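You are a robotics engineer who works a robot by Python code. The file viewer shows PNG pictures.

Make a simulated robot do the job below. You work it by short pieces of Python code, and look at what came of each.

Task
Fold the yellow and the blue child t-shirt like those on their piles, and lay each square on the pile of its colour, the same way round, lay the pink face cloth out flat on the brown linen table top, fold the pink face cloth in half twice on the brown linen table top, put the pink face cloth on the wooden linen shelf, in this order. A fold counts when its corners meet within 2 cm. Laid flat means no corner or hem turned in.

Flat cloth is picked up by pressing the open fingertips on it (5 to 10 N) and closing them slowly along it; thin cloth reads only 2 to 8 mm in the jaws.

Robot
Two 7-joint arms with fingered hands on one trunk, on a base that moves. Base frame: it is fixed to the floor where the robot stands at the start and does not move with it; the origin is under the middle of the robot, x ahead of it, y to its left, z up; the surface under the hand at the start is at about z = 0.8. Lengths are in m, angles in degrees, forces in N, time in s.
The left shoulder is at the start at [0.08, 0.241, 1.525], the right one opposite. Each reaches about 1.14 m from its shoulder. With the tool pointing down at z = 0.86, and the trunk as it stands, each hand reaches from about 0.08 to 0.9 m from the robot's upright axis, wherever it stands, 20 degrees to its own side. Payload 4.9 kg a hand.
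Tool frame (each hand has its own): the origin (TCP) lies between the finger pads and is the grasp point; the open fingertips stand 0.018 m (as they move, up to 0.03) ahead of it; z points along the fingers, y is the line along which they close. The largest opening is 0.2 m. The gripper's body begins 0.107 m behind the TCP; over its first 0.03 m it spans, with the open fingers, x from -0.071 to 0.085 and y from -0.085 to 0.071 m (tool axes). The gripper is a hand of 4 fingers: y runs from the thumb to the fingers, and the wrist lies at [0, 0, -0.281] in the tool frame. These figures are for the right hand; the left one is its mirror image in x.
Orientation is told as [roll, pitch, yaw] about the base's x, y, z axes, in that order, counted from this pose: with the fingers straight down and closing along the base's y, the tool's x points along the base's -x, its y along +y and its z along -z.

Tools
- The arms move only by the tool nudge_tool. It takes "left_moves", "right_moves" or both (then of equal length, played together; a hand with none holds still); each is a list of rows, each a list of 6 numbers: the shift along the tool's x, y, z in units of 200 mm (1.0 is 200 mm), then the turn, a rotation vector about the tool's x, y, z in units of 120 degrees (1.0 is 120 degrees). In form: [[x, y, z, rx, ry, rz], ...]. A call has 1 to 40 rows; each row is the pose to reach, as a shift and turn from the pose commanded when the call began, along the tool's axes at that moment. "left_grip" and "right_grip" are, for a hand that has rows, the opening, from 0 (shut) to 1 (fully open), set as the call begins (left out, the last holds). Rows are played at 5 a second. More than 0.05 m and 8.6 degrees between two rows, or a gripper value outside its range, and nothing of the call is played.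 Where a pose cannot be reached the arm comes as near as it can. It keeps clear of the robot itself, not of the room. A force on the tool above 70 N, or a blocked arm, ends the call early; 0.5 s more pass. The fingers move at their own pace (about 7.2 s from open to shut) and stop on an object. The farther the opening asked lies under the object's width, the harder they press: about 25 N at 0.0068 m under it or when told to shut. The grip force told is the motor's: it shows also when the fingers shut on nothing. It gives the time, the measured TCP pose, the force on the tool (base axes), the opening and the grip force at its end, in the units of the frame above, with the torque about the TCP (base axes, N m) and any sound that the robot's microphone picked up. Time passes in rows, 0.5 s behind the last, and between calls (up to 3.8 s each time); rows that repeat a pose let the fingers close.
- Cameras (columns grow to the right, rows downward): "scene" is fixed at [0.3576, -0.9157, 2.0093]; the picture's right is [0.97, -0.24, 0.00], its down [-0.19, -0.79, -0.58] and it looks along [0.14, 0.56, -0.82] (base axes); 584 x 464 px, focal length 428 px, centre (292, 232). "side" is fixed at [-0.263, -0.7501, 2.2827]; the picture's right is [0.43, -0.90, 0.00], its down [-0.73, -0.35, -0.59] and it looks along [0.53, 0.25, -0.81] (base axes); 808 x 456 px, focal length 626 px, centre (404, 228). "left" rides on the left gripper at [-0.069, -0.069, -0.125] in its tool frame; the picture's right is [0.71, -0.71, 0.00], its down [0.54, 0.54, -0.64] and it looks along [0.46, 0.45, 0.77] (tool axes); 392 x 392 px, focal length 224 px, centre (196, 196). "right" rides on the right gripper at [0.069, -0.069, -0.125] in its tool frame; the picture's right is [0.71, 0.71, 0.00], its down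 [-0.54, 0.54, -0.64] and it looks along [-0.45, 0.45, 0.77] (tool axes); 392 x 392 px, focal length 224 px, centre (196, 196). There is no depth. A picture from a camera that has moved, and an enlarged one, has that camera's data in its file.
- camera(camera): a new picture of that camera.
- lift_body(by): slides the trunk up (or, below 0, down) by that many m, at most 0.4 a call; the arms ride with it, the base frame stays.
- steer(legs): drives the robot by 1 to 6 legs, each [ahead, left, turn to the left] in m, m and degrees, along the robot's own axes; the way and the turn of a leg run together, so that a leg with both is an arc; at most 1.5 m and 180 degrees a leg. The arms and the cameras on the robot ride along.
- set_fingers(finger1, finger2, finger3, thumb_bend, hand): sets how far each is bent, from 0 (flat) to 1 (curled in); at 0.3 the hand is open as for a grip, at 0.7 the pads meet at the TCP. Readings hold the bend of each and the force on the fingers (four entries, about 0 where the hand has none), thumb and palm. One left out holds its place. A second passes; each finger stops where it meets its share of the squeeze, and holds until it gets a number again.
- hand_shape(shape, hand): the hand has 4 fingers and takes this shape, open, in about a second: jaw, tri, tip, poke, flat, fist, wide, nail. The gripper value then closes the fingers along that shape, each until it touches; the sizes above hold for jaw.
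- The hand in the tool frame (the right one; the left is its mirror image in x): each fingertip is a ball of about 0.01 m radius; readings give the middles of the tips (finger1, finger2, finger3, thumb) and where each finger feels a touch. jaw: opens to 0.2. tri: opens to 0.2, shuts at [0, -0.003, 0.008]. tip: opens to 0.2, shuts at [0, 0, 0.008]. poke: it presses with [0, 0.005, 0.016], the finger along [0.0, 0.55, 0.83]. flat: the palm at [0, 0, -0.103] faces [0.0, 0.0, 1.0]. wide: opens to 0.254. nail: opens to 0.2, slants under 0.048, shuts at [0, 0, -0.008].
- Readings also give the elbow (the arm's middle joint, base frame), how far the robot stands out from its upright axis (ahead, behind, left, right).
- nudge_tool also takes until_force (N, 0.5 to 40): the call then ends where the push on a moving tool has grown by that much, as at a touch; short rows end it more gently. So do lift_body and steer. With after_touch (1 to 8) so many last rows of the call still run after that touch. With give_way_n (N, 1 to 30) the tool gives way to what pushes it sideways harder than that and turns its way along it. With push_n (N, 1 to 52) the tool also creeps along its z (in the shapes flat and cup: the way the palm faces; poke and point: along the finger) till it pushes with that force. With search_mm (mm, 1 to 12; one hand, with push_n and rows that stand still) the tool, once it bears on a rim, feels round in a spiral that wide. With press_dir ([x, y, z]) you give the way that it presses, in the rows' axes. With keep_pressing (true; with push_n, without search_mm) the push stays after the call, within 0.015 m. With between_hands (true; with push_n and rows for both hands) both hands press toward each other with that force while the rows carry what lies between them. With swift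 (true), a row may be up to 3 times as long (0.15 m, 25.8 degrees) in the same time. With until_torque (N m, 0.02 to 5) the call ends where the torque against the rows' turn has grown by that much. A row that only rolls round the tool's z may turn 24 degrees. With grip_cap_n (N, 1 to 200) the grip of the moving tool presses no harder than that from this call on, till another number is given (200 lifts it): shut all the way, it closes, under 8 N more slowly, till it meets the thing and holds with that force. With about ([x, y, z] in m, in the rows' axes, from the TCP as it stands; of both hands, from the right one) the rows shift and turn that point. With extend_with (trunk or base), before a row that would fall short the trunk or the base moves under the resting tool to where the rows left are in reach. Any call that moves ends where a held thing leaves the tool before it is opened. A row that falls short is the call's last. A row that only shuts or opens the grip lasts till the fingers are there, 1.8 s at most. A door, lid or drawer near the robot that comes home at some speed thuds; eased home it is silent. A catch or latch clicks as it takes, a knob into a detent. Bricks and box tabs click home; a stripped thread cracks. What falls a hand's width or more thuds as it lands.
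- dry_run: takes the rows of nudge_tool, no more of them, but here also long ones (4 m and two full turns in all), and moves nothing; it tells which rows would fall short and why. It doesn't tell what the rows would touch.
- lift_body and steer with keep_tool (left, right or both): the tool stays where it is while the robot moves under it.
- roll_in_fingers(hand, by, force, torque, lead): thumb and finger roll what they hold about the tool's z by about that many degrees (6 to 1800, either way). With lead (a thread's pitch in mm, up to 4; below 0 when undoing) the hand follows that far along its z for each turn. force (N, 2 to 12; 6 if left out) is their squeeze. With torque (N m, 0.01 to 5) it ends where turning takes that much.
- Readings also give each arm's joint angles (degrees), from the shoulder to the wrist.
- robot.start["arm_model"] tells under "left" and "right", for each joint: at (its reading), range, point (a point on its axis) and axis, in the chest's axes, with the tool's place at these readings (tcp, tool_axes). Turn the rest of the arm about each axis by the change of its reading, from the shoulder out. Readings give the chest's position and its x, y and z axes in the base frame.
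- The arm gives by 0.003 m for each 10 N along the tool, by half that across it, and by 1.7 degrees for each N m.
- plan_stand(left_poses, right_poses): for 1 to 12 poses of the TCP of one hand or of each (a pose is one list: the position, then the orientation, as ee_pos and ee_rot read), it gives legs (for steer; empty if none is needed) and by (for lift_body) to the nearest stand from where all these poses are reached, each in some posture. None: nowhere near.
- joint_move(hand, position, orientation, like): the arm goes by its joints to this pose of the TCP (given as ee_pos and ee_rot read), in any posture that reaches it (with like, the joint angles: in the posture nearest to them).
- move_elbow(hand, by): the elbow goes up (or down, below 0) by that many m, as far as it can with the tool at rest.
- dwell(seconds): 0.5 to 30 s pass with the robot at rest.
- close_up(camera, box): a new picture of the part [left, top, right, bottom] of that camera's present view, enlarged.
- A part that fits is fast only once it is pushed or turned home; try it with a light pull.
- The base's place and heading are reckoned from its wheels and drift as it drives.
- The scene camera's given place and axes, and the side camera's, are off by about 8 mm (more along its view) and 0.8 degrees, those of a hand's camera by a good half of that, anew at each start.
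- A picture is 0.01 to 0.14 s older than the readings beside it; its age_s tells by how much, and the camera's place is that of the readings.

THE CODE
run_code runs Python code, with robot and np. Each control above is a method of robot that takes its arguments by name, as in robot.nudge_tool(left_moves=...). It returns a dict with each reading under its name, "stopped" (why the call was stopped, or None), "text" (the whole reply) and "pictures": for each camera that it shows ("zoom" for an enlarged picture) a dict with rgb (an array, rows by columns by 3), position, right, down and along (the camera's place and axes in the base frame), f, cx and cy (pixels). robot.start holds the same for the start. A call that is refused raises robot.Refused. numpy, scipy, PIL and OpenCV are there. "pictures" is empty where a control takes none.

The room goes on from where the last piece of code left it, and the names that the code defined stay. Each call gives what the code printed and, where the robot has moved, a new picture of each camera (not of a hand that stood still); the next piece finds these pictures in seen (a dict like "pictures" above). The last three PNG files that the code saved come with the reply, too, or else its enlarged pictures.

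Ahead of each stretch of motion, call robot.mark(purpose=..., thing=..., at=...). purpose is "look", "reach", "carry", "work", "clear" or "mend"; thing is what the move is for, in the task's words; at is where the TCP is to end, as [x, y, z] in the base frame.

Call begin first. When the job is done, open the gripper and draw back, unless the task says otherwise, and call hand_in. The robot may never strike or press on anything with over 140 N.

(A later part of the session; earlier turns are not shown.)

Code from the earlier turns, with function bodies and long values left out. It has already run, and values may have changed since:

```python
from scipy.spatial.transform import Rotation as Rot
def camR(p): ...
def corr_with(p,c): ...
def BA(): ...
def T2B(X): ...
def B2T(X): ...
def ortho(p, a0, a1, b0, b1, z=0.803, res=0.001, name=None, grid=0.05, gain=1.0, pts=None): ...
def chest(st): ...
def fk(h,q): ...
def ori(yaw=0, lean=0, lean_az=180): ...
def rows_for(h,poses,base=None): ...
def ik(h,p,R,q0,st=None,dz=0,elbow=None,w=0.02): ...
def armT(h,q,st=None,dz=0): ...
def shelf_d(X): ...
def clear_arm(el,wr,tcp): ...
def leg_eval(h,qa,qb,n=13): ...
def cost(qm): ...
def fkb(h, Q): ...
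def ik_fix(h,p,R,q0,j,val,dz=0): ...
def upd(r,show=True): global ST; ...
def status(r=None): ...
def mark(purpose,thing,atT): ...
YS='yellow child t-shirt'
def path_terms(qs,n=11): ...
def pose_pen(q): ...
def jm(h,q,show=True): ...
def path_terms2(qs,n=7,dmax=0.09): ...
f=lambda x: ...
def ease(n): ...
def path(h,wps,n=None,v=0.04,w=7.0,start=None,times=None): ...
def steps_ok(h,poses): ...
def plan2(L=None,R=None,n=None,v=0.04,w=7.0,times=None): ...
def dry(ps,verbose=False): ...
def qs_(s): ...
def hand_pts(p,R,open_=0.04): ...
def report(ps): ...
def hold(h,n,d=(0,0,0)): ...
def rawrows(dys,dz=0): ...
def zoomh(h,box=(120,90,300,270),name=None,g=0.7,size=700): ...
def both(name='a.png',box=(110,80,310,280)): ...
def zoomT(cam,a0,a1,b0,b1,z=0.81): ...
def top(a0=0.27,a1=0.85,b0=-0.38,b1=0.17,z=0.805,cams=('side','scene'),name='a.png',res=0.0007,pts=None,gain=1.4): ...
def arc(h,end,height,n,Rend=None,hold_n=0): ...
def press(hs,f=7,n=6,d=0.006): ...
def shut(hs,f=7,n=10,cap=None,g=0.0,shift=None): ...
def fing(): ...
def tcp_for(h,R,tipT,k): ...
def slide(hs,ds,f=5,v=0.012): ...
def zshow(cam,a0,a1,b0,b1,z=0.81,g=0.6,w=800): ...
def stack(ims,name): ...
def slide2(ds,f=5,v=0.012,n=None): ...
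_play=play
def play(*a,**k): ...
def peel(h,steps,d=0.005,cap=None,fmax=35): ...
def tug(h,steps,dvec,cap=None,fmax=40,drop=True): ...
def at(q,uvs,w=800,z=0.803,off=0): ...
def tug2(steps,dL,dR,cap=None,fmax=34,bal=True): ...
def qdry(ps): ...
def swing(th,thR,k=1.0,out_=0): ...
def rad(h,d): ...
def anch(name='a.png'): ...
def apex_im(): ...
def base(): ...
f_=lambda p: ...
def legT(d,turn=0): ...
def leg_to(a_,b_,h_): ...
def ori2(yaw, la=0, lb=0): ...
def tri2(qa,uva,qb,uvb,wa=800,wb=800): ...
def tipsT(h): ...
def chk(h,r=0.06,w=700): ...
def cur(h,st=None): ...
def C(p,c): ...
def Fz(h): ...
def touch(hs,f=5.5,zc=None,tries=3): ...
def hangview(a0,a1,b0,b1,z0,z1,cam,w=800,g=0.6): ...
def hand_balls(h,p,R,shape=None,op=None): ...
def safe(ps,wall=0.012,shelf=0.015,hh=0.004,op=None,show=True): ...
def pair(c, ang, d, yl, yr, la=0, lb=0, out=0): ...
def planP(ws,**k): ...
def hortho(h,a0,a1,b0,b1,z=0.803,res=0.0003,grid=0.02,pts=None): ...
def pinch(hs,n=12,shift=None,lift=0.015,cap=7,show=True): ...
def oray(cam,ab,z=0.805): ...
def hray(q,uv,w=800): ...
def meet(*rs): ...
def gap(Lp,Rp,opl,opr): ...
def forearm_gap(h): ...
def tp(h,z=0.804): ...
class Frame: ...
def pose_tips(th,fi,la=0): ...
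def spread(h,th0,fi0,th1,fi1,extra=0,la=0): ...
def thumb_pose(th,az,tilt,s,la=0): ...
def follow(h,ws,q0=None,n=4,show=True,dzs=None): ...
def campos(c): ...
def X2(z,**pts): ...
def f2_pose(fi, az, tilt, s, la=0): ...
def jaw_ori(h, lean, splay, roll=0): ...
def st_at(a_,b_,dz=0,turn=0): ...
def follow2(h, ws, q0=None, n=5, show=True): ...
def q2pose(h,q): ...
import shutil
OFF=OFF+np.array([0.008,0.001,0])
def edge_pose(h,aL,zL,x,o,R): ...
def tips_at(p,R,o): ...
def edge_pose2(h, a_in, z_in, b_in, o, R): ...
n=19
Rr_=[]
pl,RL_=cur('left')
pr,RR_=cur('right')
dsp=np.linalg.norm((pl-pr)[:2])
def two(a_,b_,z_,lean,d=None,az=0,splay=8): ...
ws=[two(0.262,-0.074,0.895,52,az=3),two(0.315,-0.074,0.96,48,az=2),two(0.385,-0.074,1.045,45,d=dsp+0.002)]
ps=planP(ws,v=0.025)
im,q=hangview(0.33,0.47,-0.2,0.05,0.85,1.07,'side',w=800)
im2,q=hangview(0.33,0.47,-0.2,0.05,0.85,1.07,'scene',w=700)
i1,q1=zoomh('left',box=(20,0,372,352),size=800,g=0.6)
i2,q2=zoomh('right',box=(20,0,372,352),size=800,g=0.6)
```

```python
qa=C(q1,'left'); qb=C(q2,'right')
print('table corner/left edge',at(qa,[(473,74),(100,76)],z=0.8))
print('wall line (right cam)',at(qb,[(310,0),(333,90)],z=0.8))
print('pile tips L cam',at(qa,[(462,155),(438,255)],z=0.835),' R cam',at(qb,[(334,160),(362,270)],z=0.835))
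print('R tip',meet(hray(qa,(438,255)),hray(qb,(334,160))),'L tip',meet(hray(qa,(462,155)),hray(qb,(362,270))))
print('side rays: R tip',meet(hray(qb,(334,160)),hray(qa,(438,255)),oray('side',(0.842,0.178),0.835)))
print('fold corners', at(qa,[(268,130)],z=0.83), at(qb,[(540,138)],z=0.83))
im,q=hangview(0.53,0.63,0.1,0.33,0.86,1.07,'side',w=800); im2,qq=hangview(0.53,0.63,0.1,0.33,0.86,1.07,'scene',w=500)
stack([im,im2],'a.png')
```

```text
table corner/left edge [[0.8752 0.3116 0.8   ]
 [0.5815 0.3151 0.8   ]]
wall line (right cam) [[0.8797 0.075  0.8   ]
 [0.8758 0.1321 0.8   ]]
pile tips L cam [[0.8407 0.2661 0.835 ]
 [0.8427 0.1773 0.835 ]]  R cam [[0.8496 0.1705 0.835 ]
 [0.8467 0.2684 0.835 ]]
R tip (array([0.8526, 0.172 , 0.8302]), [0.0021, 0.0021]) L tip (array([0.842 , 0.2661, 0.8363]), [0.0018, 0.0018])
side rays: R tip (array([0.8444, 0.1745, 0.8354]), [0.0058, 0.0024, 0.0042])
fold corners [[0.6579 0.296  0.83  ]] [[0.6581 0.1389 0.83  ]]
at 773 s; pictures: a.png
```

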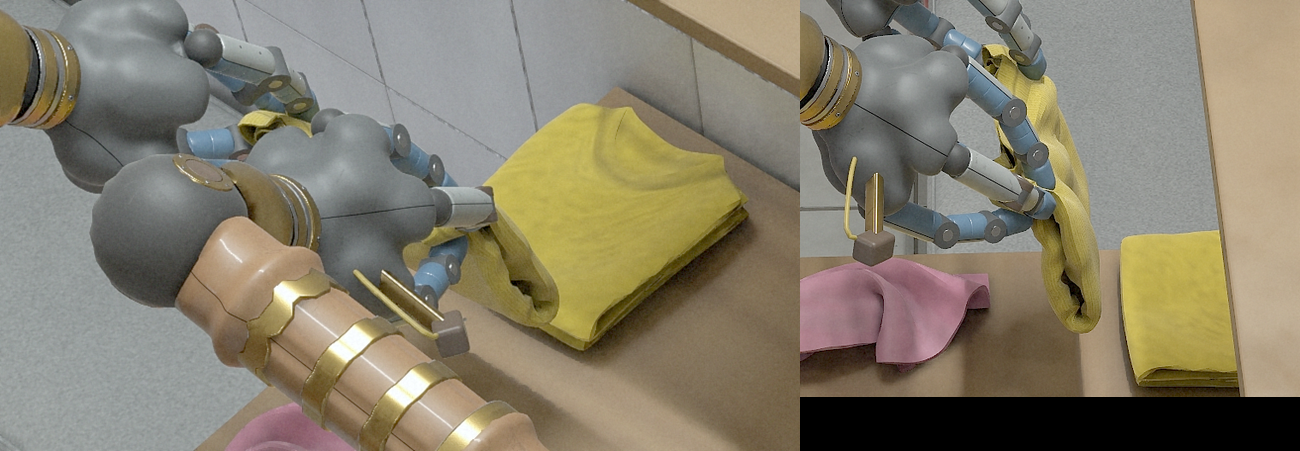

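```python
OFF=OFF+np.array([-0.0045,0.001,0])
print('bottom R',meet(hray(q,(545,322)),hray(qq,(280,328),w=500)))
ws=[two(0.595,0.222,0.995,44,d=dsp+0.002),two(0.655,0.222,0.965,40,d=dsp+0.002,az=1),two(0.715,0.222,0.925,35,d=dsp+0.002,az=1.5),two(0.748,0.222,0.895,31,d=dsp+0.002,az=1.5)]
ps=planP(ws,v=0.02); safe(ps,hh=-0.01); play(ps); print(forearm_gap('right'),forearm_gap('left'))
i1,q1=zoomh('left',box=(20,0,372,352),size=800,g=0.6); i2,q2=zoomh('right',box=(20,0,372,352),size=800,g=0.6)
stack([i1,i2],'b.png')
im,q=hangview(0.6,0.85,0.1,0.33,0.8,0.9,'side',w=800); im2,qq=hangview(0.6,0.76,0.1,0.33,0.8,0.9,'scene',w=600)
stack([im,im2],'a.png')
```

```text
bottom R (array([0.6018, 0.1216, 0.9168]), [0.0009, 0.0009])
left 15 rows; wall gap 0.089 shelf gap 0.094 zmin 0.870
right 15 rows; wall gap 0.088 shelf gap 0.037 zmin 0.870
hand-hand gap 0.022
t 776.8 stopped None {}
  left [0.7462 0.2945 0.8953] z [ 0.52 -0.13 -0.85] y [-0.52 -0.83 -0.19] F [-1.5 -0.4 -0.6] w 0.0 gf 7.0 q [ 39  67 -96  96  41 -65 -60] el [0.35 0.65 1.18]
  right [0.7498 0.1489 0.8951] z [ 0.5   0.15 -0.85] y [-0.58  0.79 -0.21] F [-2.7 -1.1 -0.6] w 0.0019 gf 7.6 q [ 33  66 -94  92  42 -65 -64] el [ 0.36 -0.24  1.17]
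0.037 0.099
at 777 s; pictures: scene, right, left, side, b.png, a.png
```

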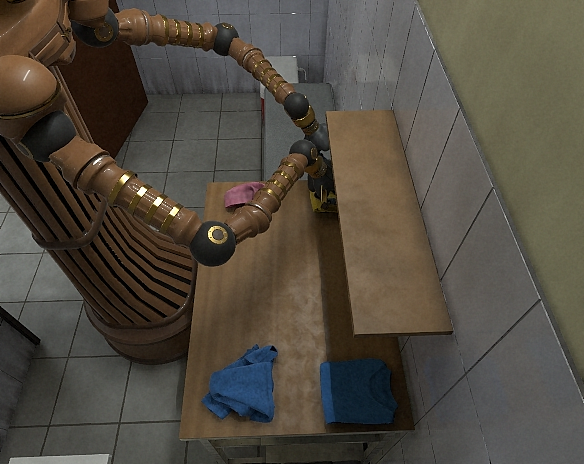

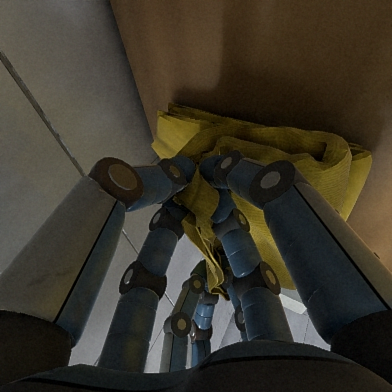

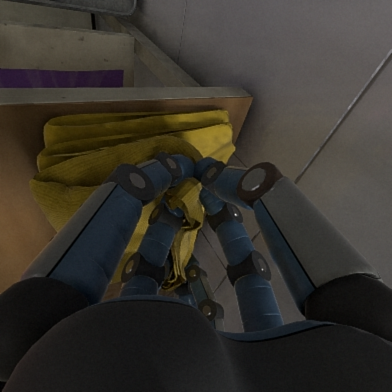

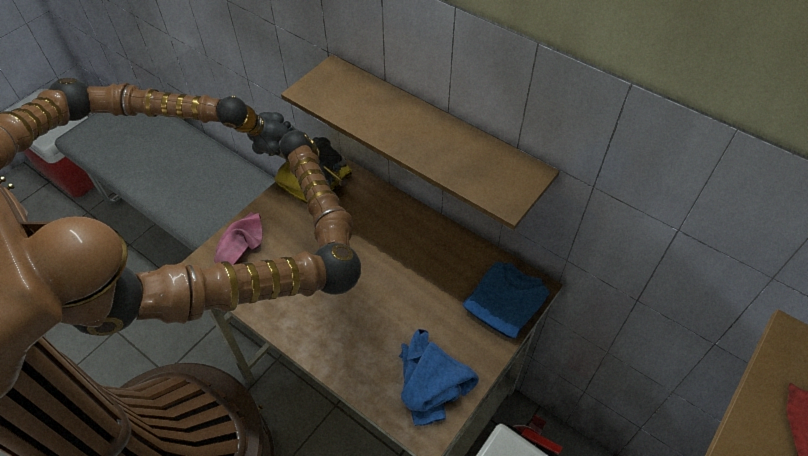

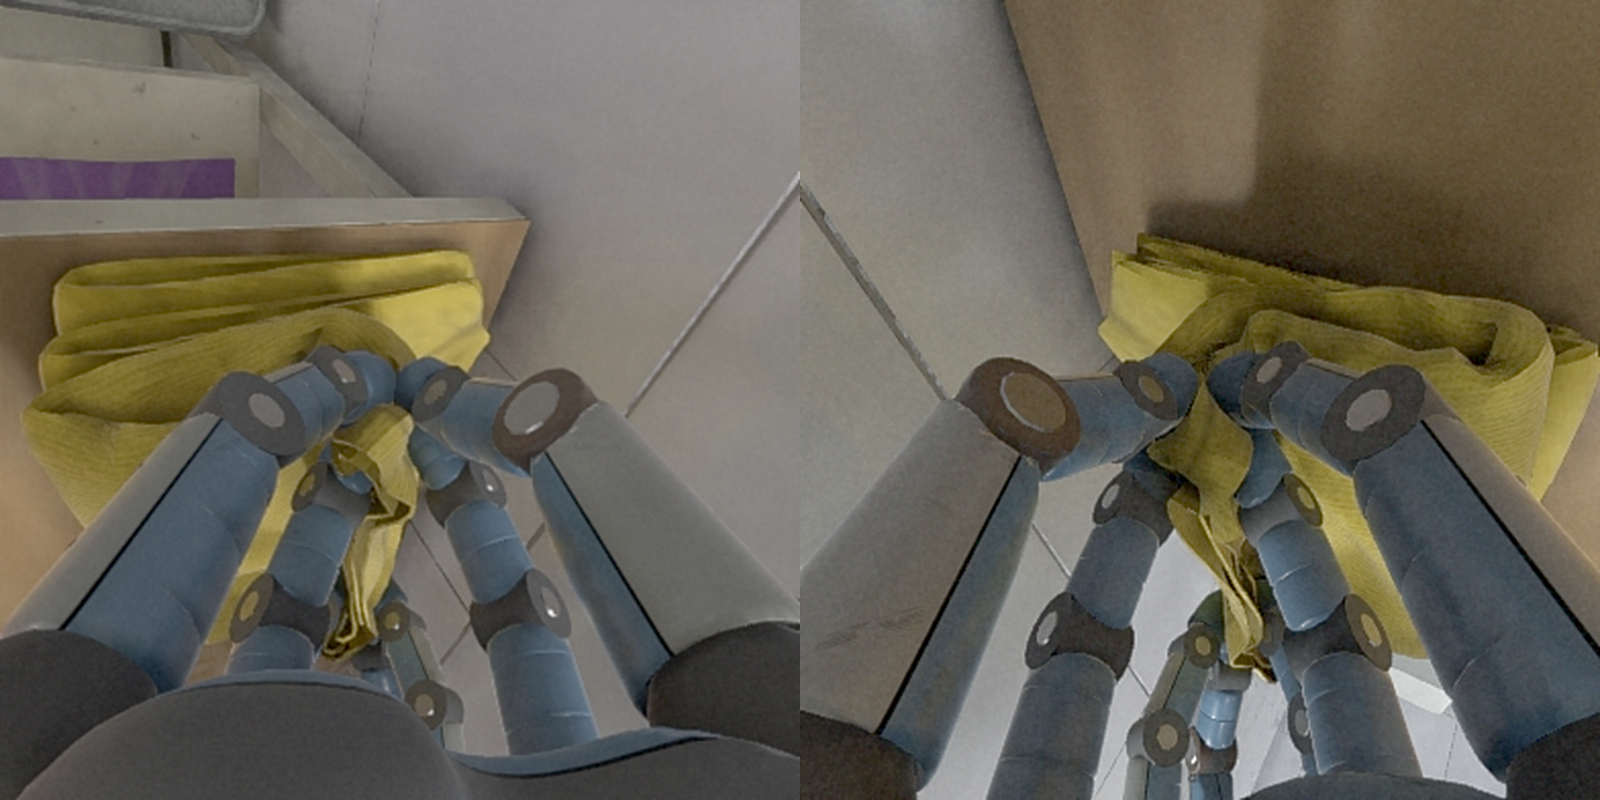

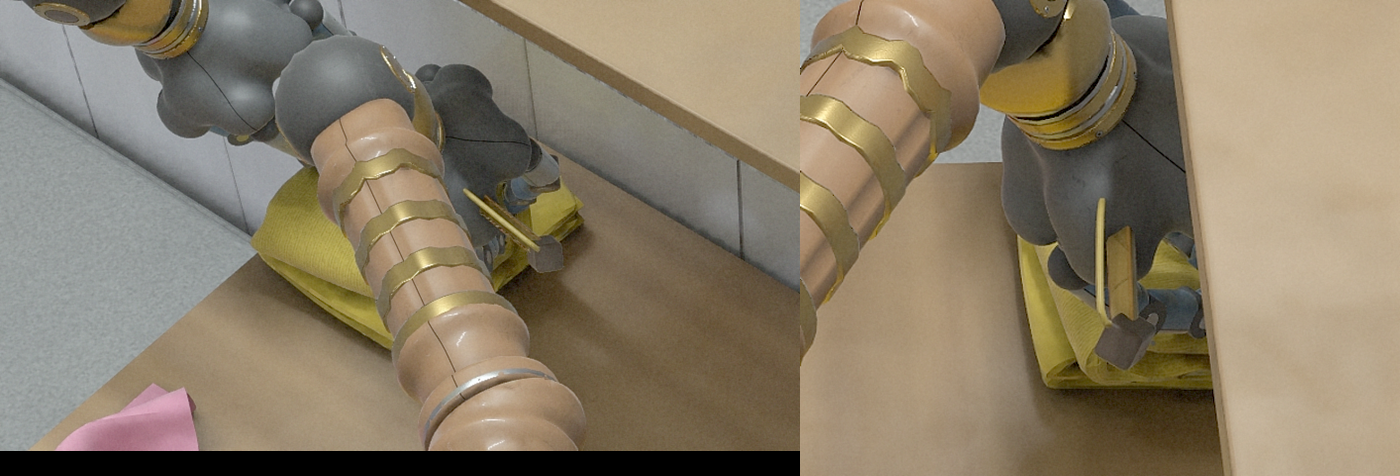

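```python
qa=C(q1,'left'); qb=C(q2,'right')
print('L fold corner',meet(hray(qa,(24,412)),hray(q,(251,245))))
print('R fold corner',meet(hray(qb,(750,335)),hray(qq,(290,375),w=600)))
print('pile R fold corner',meet(hray(qb,(797,345)),hray(qq,(243,378),w=600)))
print('pile L fold',at(qa,[(42,352)],z=0.828))
stack([hortho('left',0.60,0.87,0.10,0.36,z=0.845,res=0.00035),hortho('right',0.60,0.87,0.10,0.36,z=0.845,res=0.00035)],'a.png')
qs=top(0.60,0.87,0.10,0.36,z=0.845,res=0.00035,name='b.png')
```

```text
L fold corner (array([0.6439, 0.2904, 0.8477]), [0.0023, 0.0023])
R fold corner (array([0.6722, 0.1178, 0.8576]), [0.0001, 0.0001])
pile R fold corner (array([0.6536, 0.15  , 0.8142]), [0.0018, 0.0018])
pile L fold [[0.6536 0.2942 0.828 ]]
at 777 s; pictures: a.png, b.png
```

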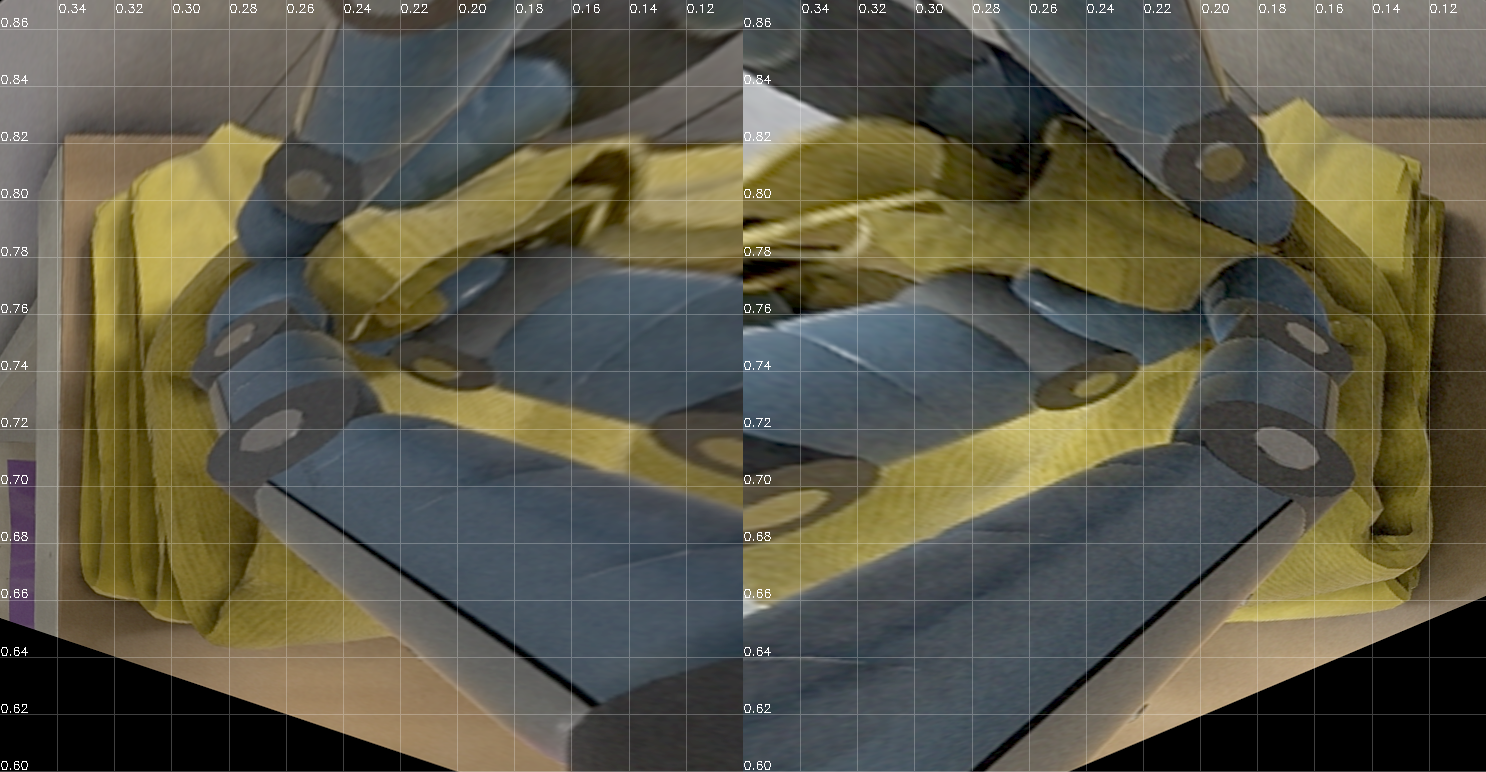

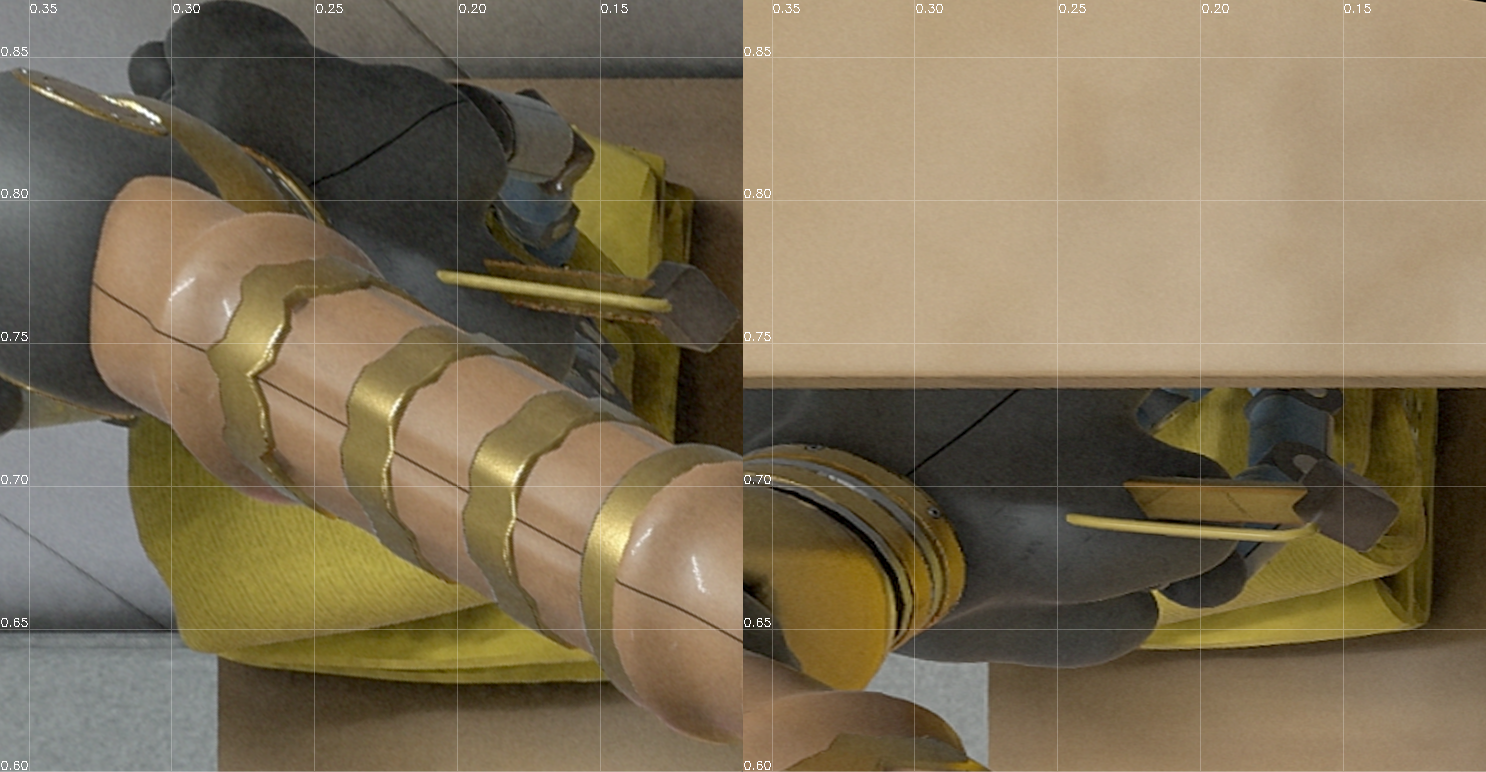

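```python
def two_s(a_,b_,z_,lean,ang,s=0.012,az=-3):
    (p1,R1),(p2,R2)=two(a_,b_,z_,lean,d=dsp,az=0); Rz=Rot.from_euler('z',az,degrees=True).as_matrix()
    t=np.array([np.cos(np.radians(ang)),0,np.sin(np.radians(ang))])*s
    return (p1+t,Rz@R1),(p2-t,Rz@R2)
mark('mend',YS,np.array([0.765,0.222,0.872]))
ws=[two_s(0.70,0.222,0.955,37,55,s=0.005),two_s(0.635,0.223,0.992,41,85)]
ps=planP(ws,v=0.022); safe(ps,hh=-0.01)
ws2=[two_s(0.630,0.223,0.970,40,85),two_s(0.675,0.223,0.950,37,60),two_s(0.720,0.223,0.915,33,30),two_s(0.748,0.223,0.888,30,10)]
ps2={h:path(h,[w[i] for w in ws2],n=11,start=ps[h][-1],v=0.02) for i,h in enumerate(('left','right'))}
ps={h:ps[h]+ps2[h] for h in ps}; safe(ps,hh=-0.01); play(ps); print(forearm_gap('right'),forearm_gap('left'))
i1,q1=zoomh('left',box=(0,20,352,372),size=800,g=0.6); i2,q2=zoomh('right',box=(40,20,392,372),size=800,g=0.6)
stack([i1,i2],'b.png')
qs=top(0.60,0.87,0.10,0.36,z=0.845,res=0.00035,name='a.png')
```

```text
left 9 rows; wall gap 0.096 shelf gap 0.076 zmin 0.881
right 9 rows; wall gap 0.094 shelf gap 0.042 zmin 0.880
hand-hand gap 0.022
left 20 rows; wall gap 0.077 shelf gap 0.076 zmin 0.866
right 20 rows; wall gap 0.094 shelf gap 0.042 zmin 0.861
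hand-hand gap 0.022
t 781.2 stopped None {}
  left [0.7597 0.2952 0.8904] z [ 0.49 -0.16 -0.86] y [-0.58 -0.79 -0.18] F [0.  1.2 0.2] w 0.0 gf 6.5 q [ 38  68 -96  92  47 -61 -66] el [0.35 0.65 1.19]
  right [0.7358 0.1511 0.8864] z [ 0.5   0.11 -0.86] y [-0.52  0.83 -0.2 ] F [-2.5 -1.7  0.6] w 0.0019 gf 7.7 q [ 32  65 -94  93  39 -68 -57] el [ 0.36 -0.23  1.16]
0.052 0.099
at 782 s; pictures: scene, right, left, side, b.png, a.png
```

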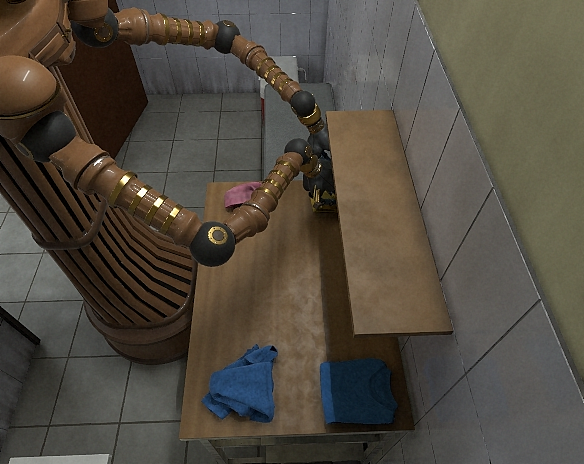

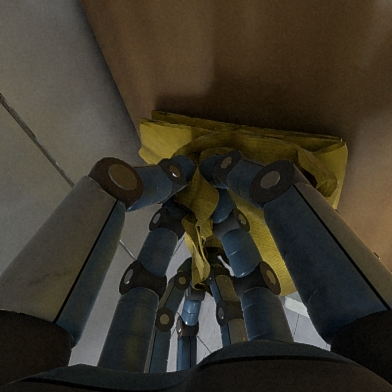

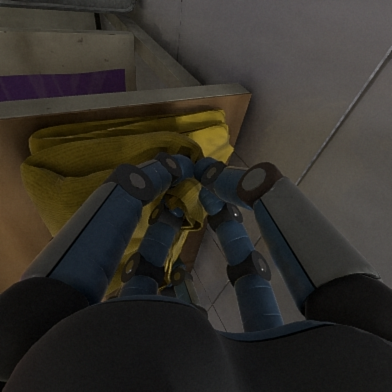

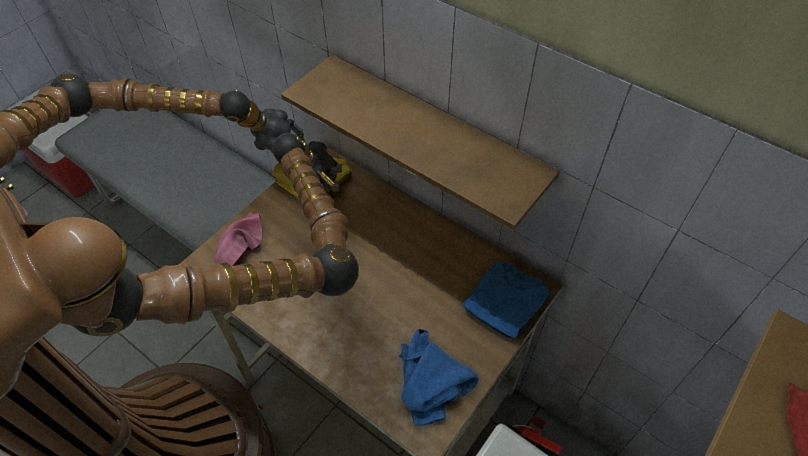

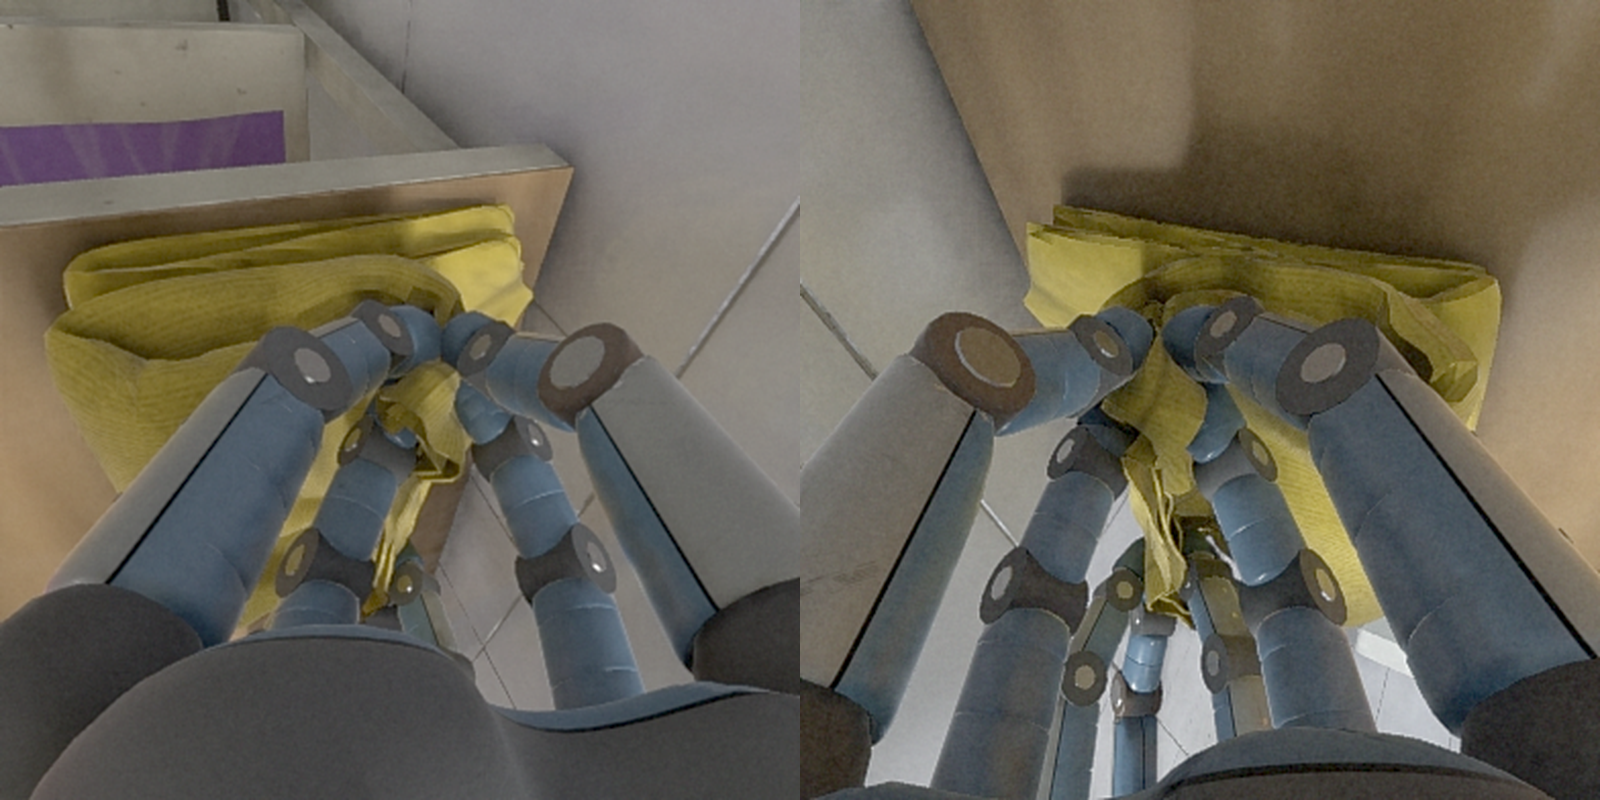

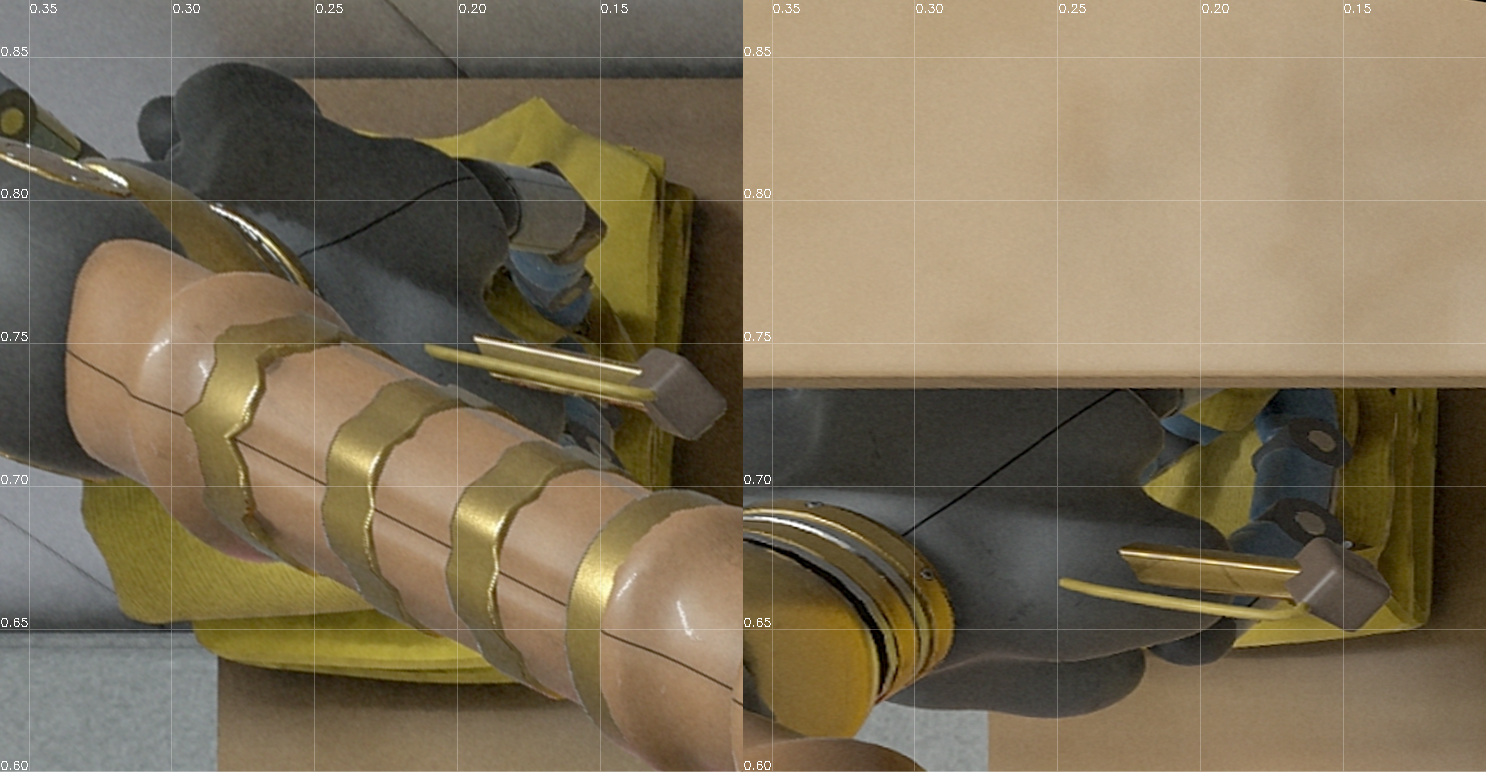

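```python
qa=C(q1,'left'); qb=C(q2,'right')
print('L fold corner',meet(hray(qa,(46,335)),oray('side',(0.655,0.317),0.845)))
for z in(0.845,0.855): print('R fold corner',at(qb,[(680,372),(665,400)],z=z))
print('pile',at(qb,[(700,282)],z=0.826),at(qa,[(64,272)],z=0.82))
print('R side edge',at(qb,[(450,256),(560,270),(600,292)],z=0.842),'L side edge',at(qa,[(380,256),(230,272),(110,295)],z=0.842))
i2,q2=zoomh('right',box=(230,110,370,230),size=900,g=0.5,name='a.png')
```

```text
L fold corner (array([0.6556, 0.3136, 0.8483]), [0.0024, 0.0024])
R fold corner [[0.654  0.1578 0.845 ]
 [0.6553 0.1699 0.845 ]]
R fold corner [[0.6549 0.1486 0.855 ]
 [0.6561 0.1598 0.855 ]]
pile [[0.6551 0.1406 0.826 ]] [[0.6631 0.3113 0.82  ]]
R side edge [[0.7222 0.1295 0.842 ]
 [0.6895 0.1305 0.842 ]
 [0.6784 0.1362 0.842 ]] L side edge [[0.7551 0.3139 0.842 ]
 [0.7063 0.3176 0.842 ]
 [0.6744 0.3166 0.842 ]]
at 782 s; pictures: a.png
```

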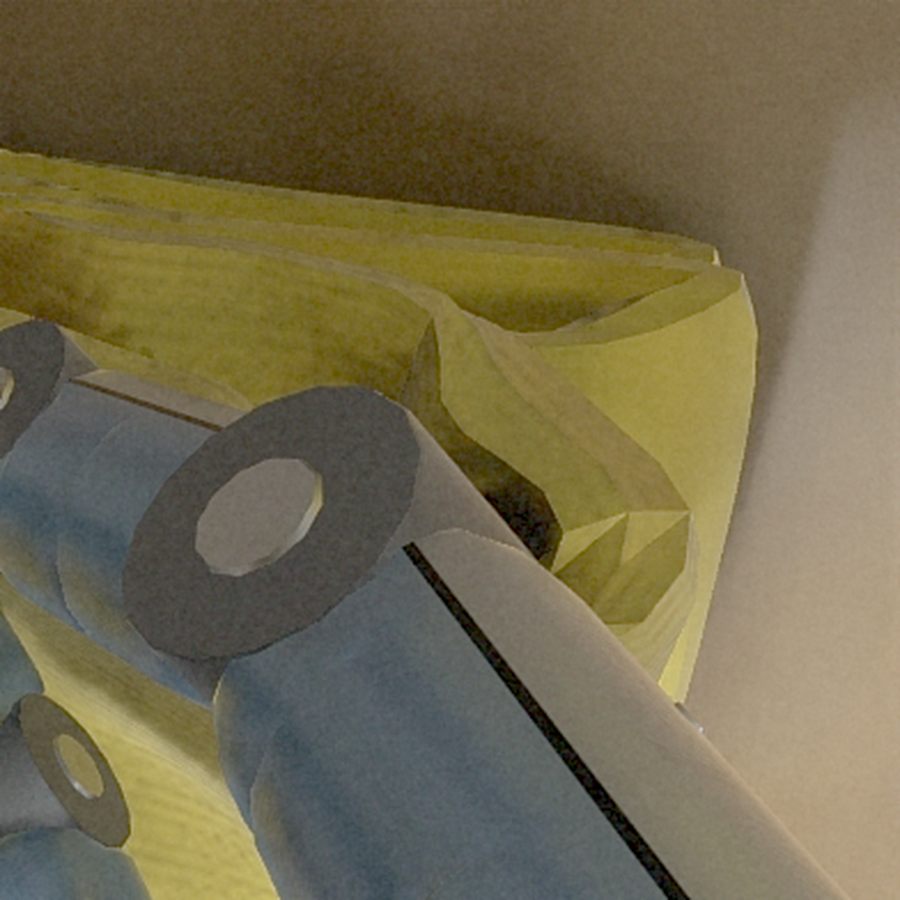

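```python
ps={}
n=13
for h in('left','right'):
    p,R=cur(h); z=R[:,2]; ob=np.array([0,1.,0]); ob-=z*(ob@z); ob/=np.linalg.norm(ob); w=np.cross(z,ob); w*=np.sign(w[0])
    base_p=p+[0.005,0,-0.006]; L=[]
    for i in range(n):
        o=np.clip(0.0278*0.2*(i-0.5),0,0.05); ds=(o/2)/np.sqrt(2)
        u=np.clip((i-3)/(n-4),0,1); sw=np.array([0.040*u,0,0.012*np.sin(np.pi*min(1,u*1.15))**0.7+0.004*u])
        L.append(((base_p if i else (p+base_p)/2)+ds*w+sw,R))
    ps[h]=L
mark('clear',YS,(ps['left'][-1][0]+ps['right'][-1][0])/2)
safe(ps,op=0.05,wall=0.004,shelf=0.005,hh=-0.004)
for h in ps: print(h,ps[h][-1][0].round(3),tips_at(*ps[h][-1],0.05).round(3).tolist())
```

```text
left 13 rows; wall gap 0.008 shelf gap 0.085 zmin 0.851
right 13 rows; wall gap 0.030 shelf gap 0.005 zmin 0.847
Traceback (most recent call last):
  File "code303", line 12, in <module>
    safe(ps,op=0.05,wall=0.004,shelf=0.005,hh=-0.004)
    ~~~~^^^^^^^^^^^^^^^^^^^^^^^^^^^^^^^^^^^^^^^^^^^^^
  File "code131", line 19, in safe
    assert w>wall and s>shelf
           ^^^^^^^^^^^^^^^^^^
AssertionError
at 782 s; pictures: none, as the robot has not moved
```

```python
ps={}
n=13
for h in('left','right'):
    p,R=cur(h); z=R[:,2]; ob=np.array([0,1.,0]); ob-=z*(ob@z); ob/=np.linalg.norm(ob); w=np.cross(z,ob); w*=np.sign(w[0])
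    base_p=p+[0.005,0,-0.006]; L=[]
    for i in range(n):
        o=np.clip(0.0278*0.2*(i-0.5),0,0.042); ds=(o/2)/np.sqrt(2)
        u=np.clip((i-3)/(n-4),0,1); sw=np.array([0.036*u,0,0.012*np.sin(np.pi*min(1,u*1.15))**0.7+0.006*u])
        Rn=Rot.from_rotvec([0,-np.radians(9*u),0]).as_matrix()@R
        L.append(((base_p if i else (p+base_p)/2)+ds*w+sw,Rn))
    ps[h]=L
safe(ps,op=0.042,wall=0.008,shelf=0.015,hh=-0.002)
print(ps['left'][-1][1][:,2])
r=_play(ps,lg=0.042/0.2,rg_=0.042/0.2)
i1,q1=zoomh('left',box=(0,20,352,372),size=800,g=0.6); i2,q2=zoomh('right',box=(40,20,392,372),size=800,g=0.6)
stack([i1,i2],'b.png')
im,q=hangview(0.6,0.85,0.1,0.33,0.8,0.9,'side',w=900); stack([im],'a.png')
```

```text
left 13 rows; wall gap 0.022 shelf gap 0.093 zmin 0.853
right 13 rows; wall gap 0.044 shelf gap 0.036 zmin 0.849
hand-hand gap 0.012
[ 0.6142181  -0.16341974 -0.77202986]
t 784.7 stopped None {}
  left [0.8136 0.2948 0.8973] z [ 0.61 -0.17 -0.77] y [-0.55 -0.79 -0.27] F [-0.2  0.6 -0.9] w 0.0422 gf 0.1 q [ 36  67 -96  87  38 -54 -65] el [0.36 0.64 1.18]
  right [0.7897 0.1512 0.8931] z [ 0.63  0.11 -0.77] y [-0.48  0.83 -0.27] F [-2.3 -0.1 -1.2] w 0.0418 gf 0.0 q [ 31  64 -94  89  30 -62 -56] el [ 0.36 -0.22  1.16]
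at 785 s; pictures: scene, right, left, side, b.png, a.png
```

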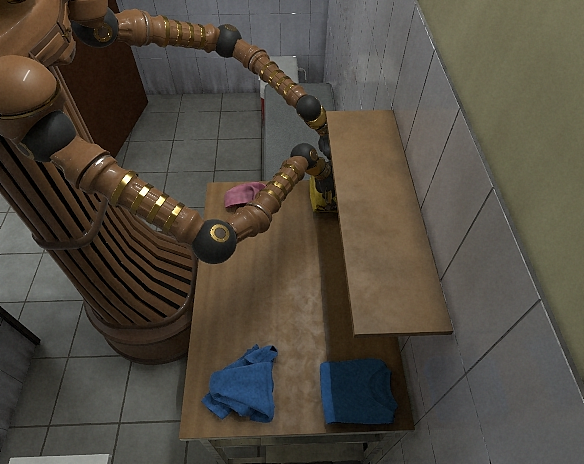

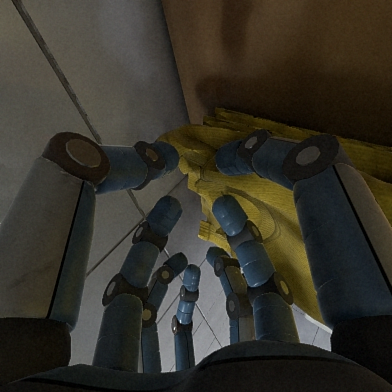

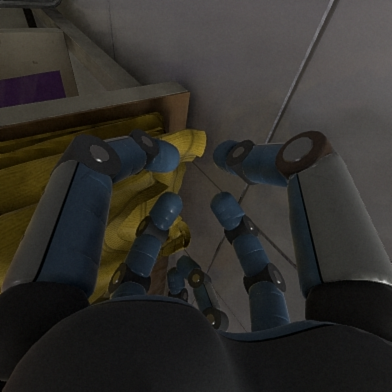

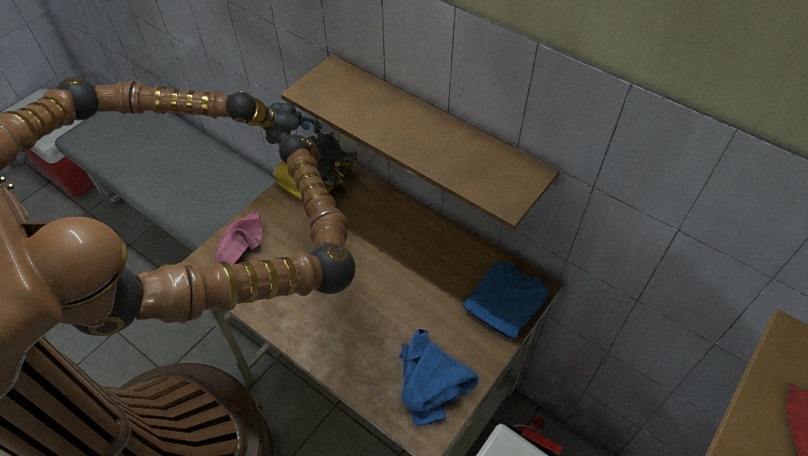

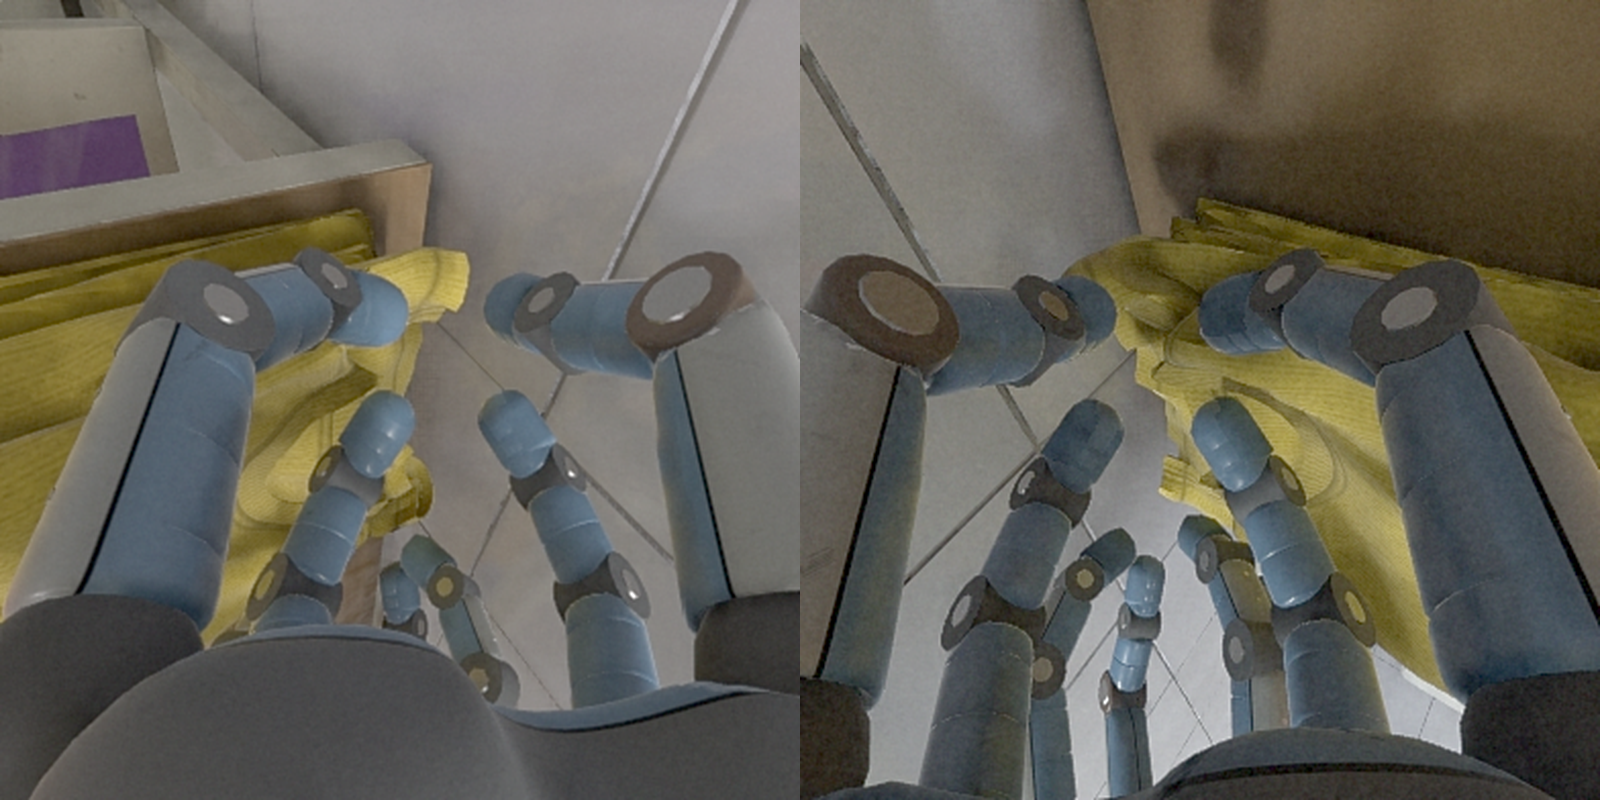

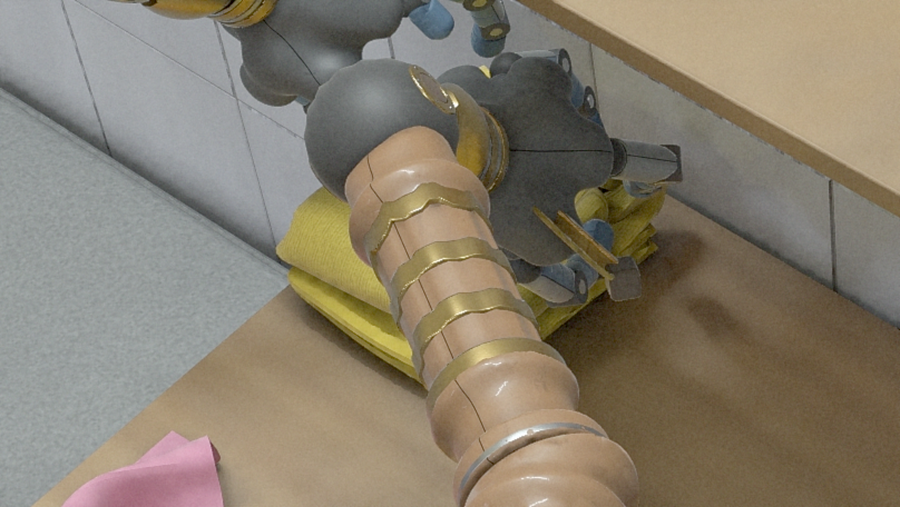

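```python
pl,Rl_=cur('left'); pr,Rr2=cur('right')
mark('clear',YS,np.array([0.58,0.12,0.98]))
ps=plan2(L=[(pl+[-0.012,0,0.028],Rl_),(pl+[-0.10,0,0.06],Rl_),(np.array([0.62,0.30,1.0]),jaw_ori('left',40,8))],R=[(pr+[-0.016,0,0.024],Rr2),(pr+[-0.10,-0.02,0.055],Rr2),(np.array([0.56,-0.02,0.98]),jaw_ori('right',35,8))],v=0.03)
safe(ps,shelf=0.012); play(ps)
qs=top(0.60,0.87,0.10,0.36,z=0.85,res=0.00035,name='a.png')
i1,q1=zoomh('left',box=(90,40,270,220),size=800,g=0.6); i2,q2=zoomh('right',box=(90,120,270,300),size=800,g=0.6)
stack([i1,i2],'b.png')
im,q=hangview(0.62,0.86,0.12,0.33,0.8,0.87,'side',w=1000); stack([im],'c.png')
```

```text
left 13 rows; wall gap 0.026 shelf gap 0.080 zmin 0.873
right 13 rows; wall gap 0.052 shelf gap 0.046 zmin 0.872
hand-hand gap 0.014
t 787.9 stopped None {}
  left [0.6207 0.2989 0.9996] z [ 0.64 -0.14 -0.76] y [-0.6  -0.7  -0.38] F [-0.4  0.9 -0.7] w 0.0422 gf 0.1 q [  50   73 -101  126   32  -76  -56] el [0.31 0.73 1.22]
  right [ 0.5609 -0.0207  0.9797] z [ 0.57  0.14 -0.81] y [-0.64  0.7  -0.33] F [-1.7 -1.2 -0.9] w 0.0418 gf 0.1 q [  67   74 -105  133   38  -69  -65] el [ 0.2  -0.43  1.23]
at 788 s; pictures: scene, right, left, side, a.png, b.png, c.png
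```

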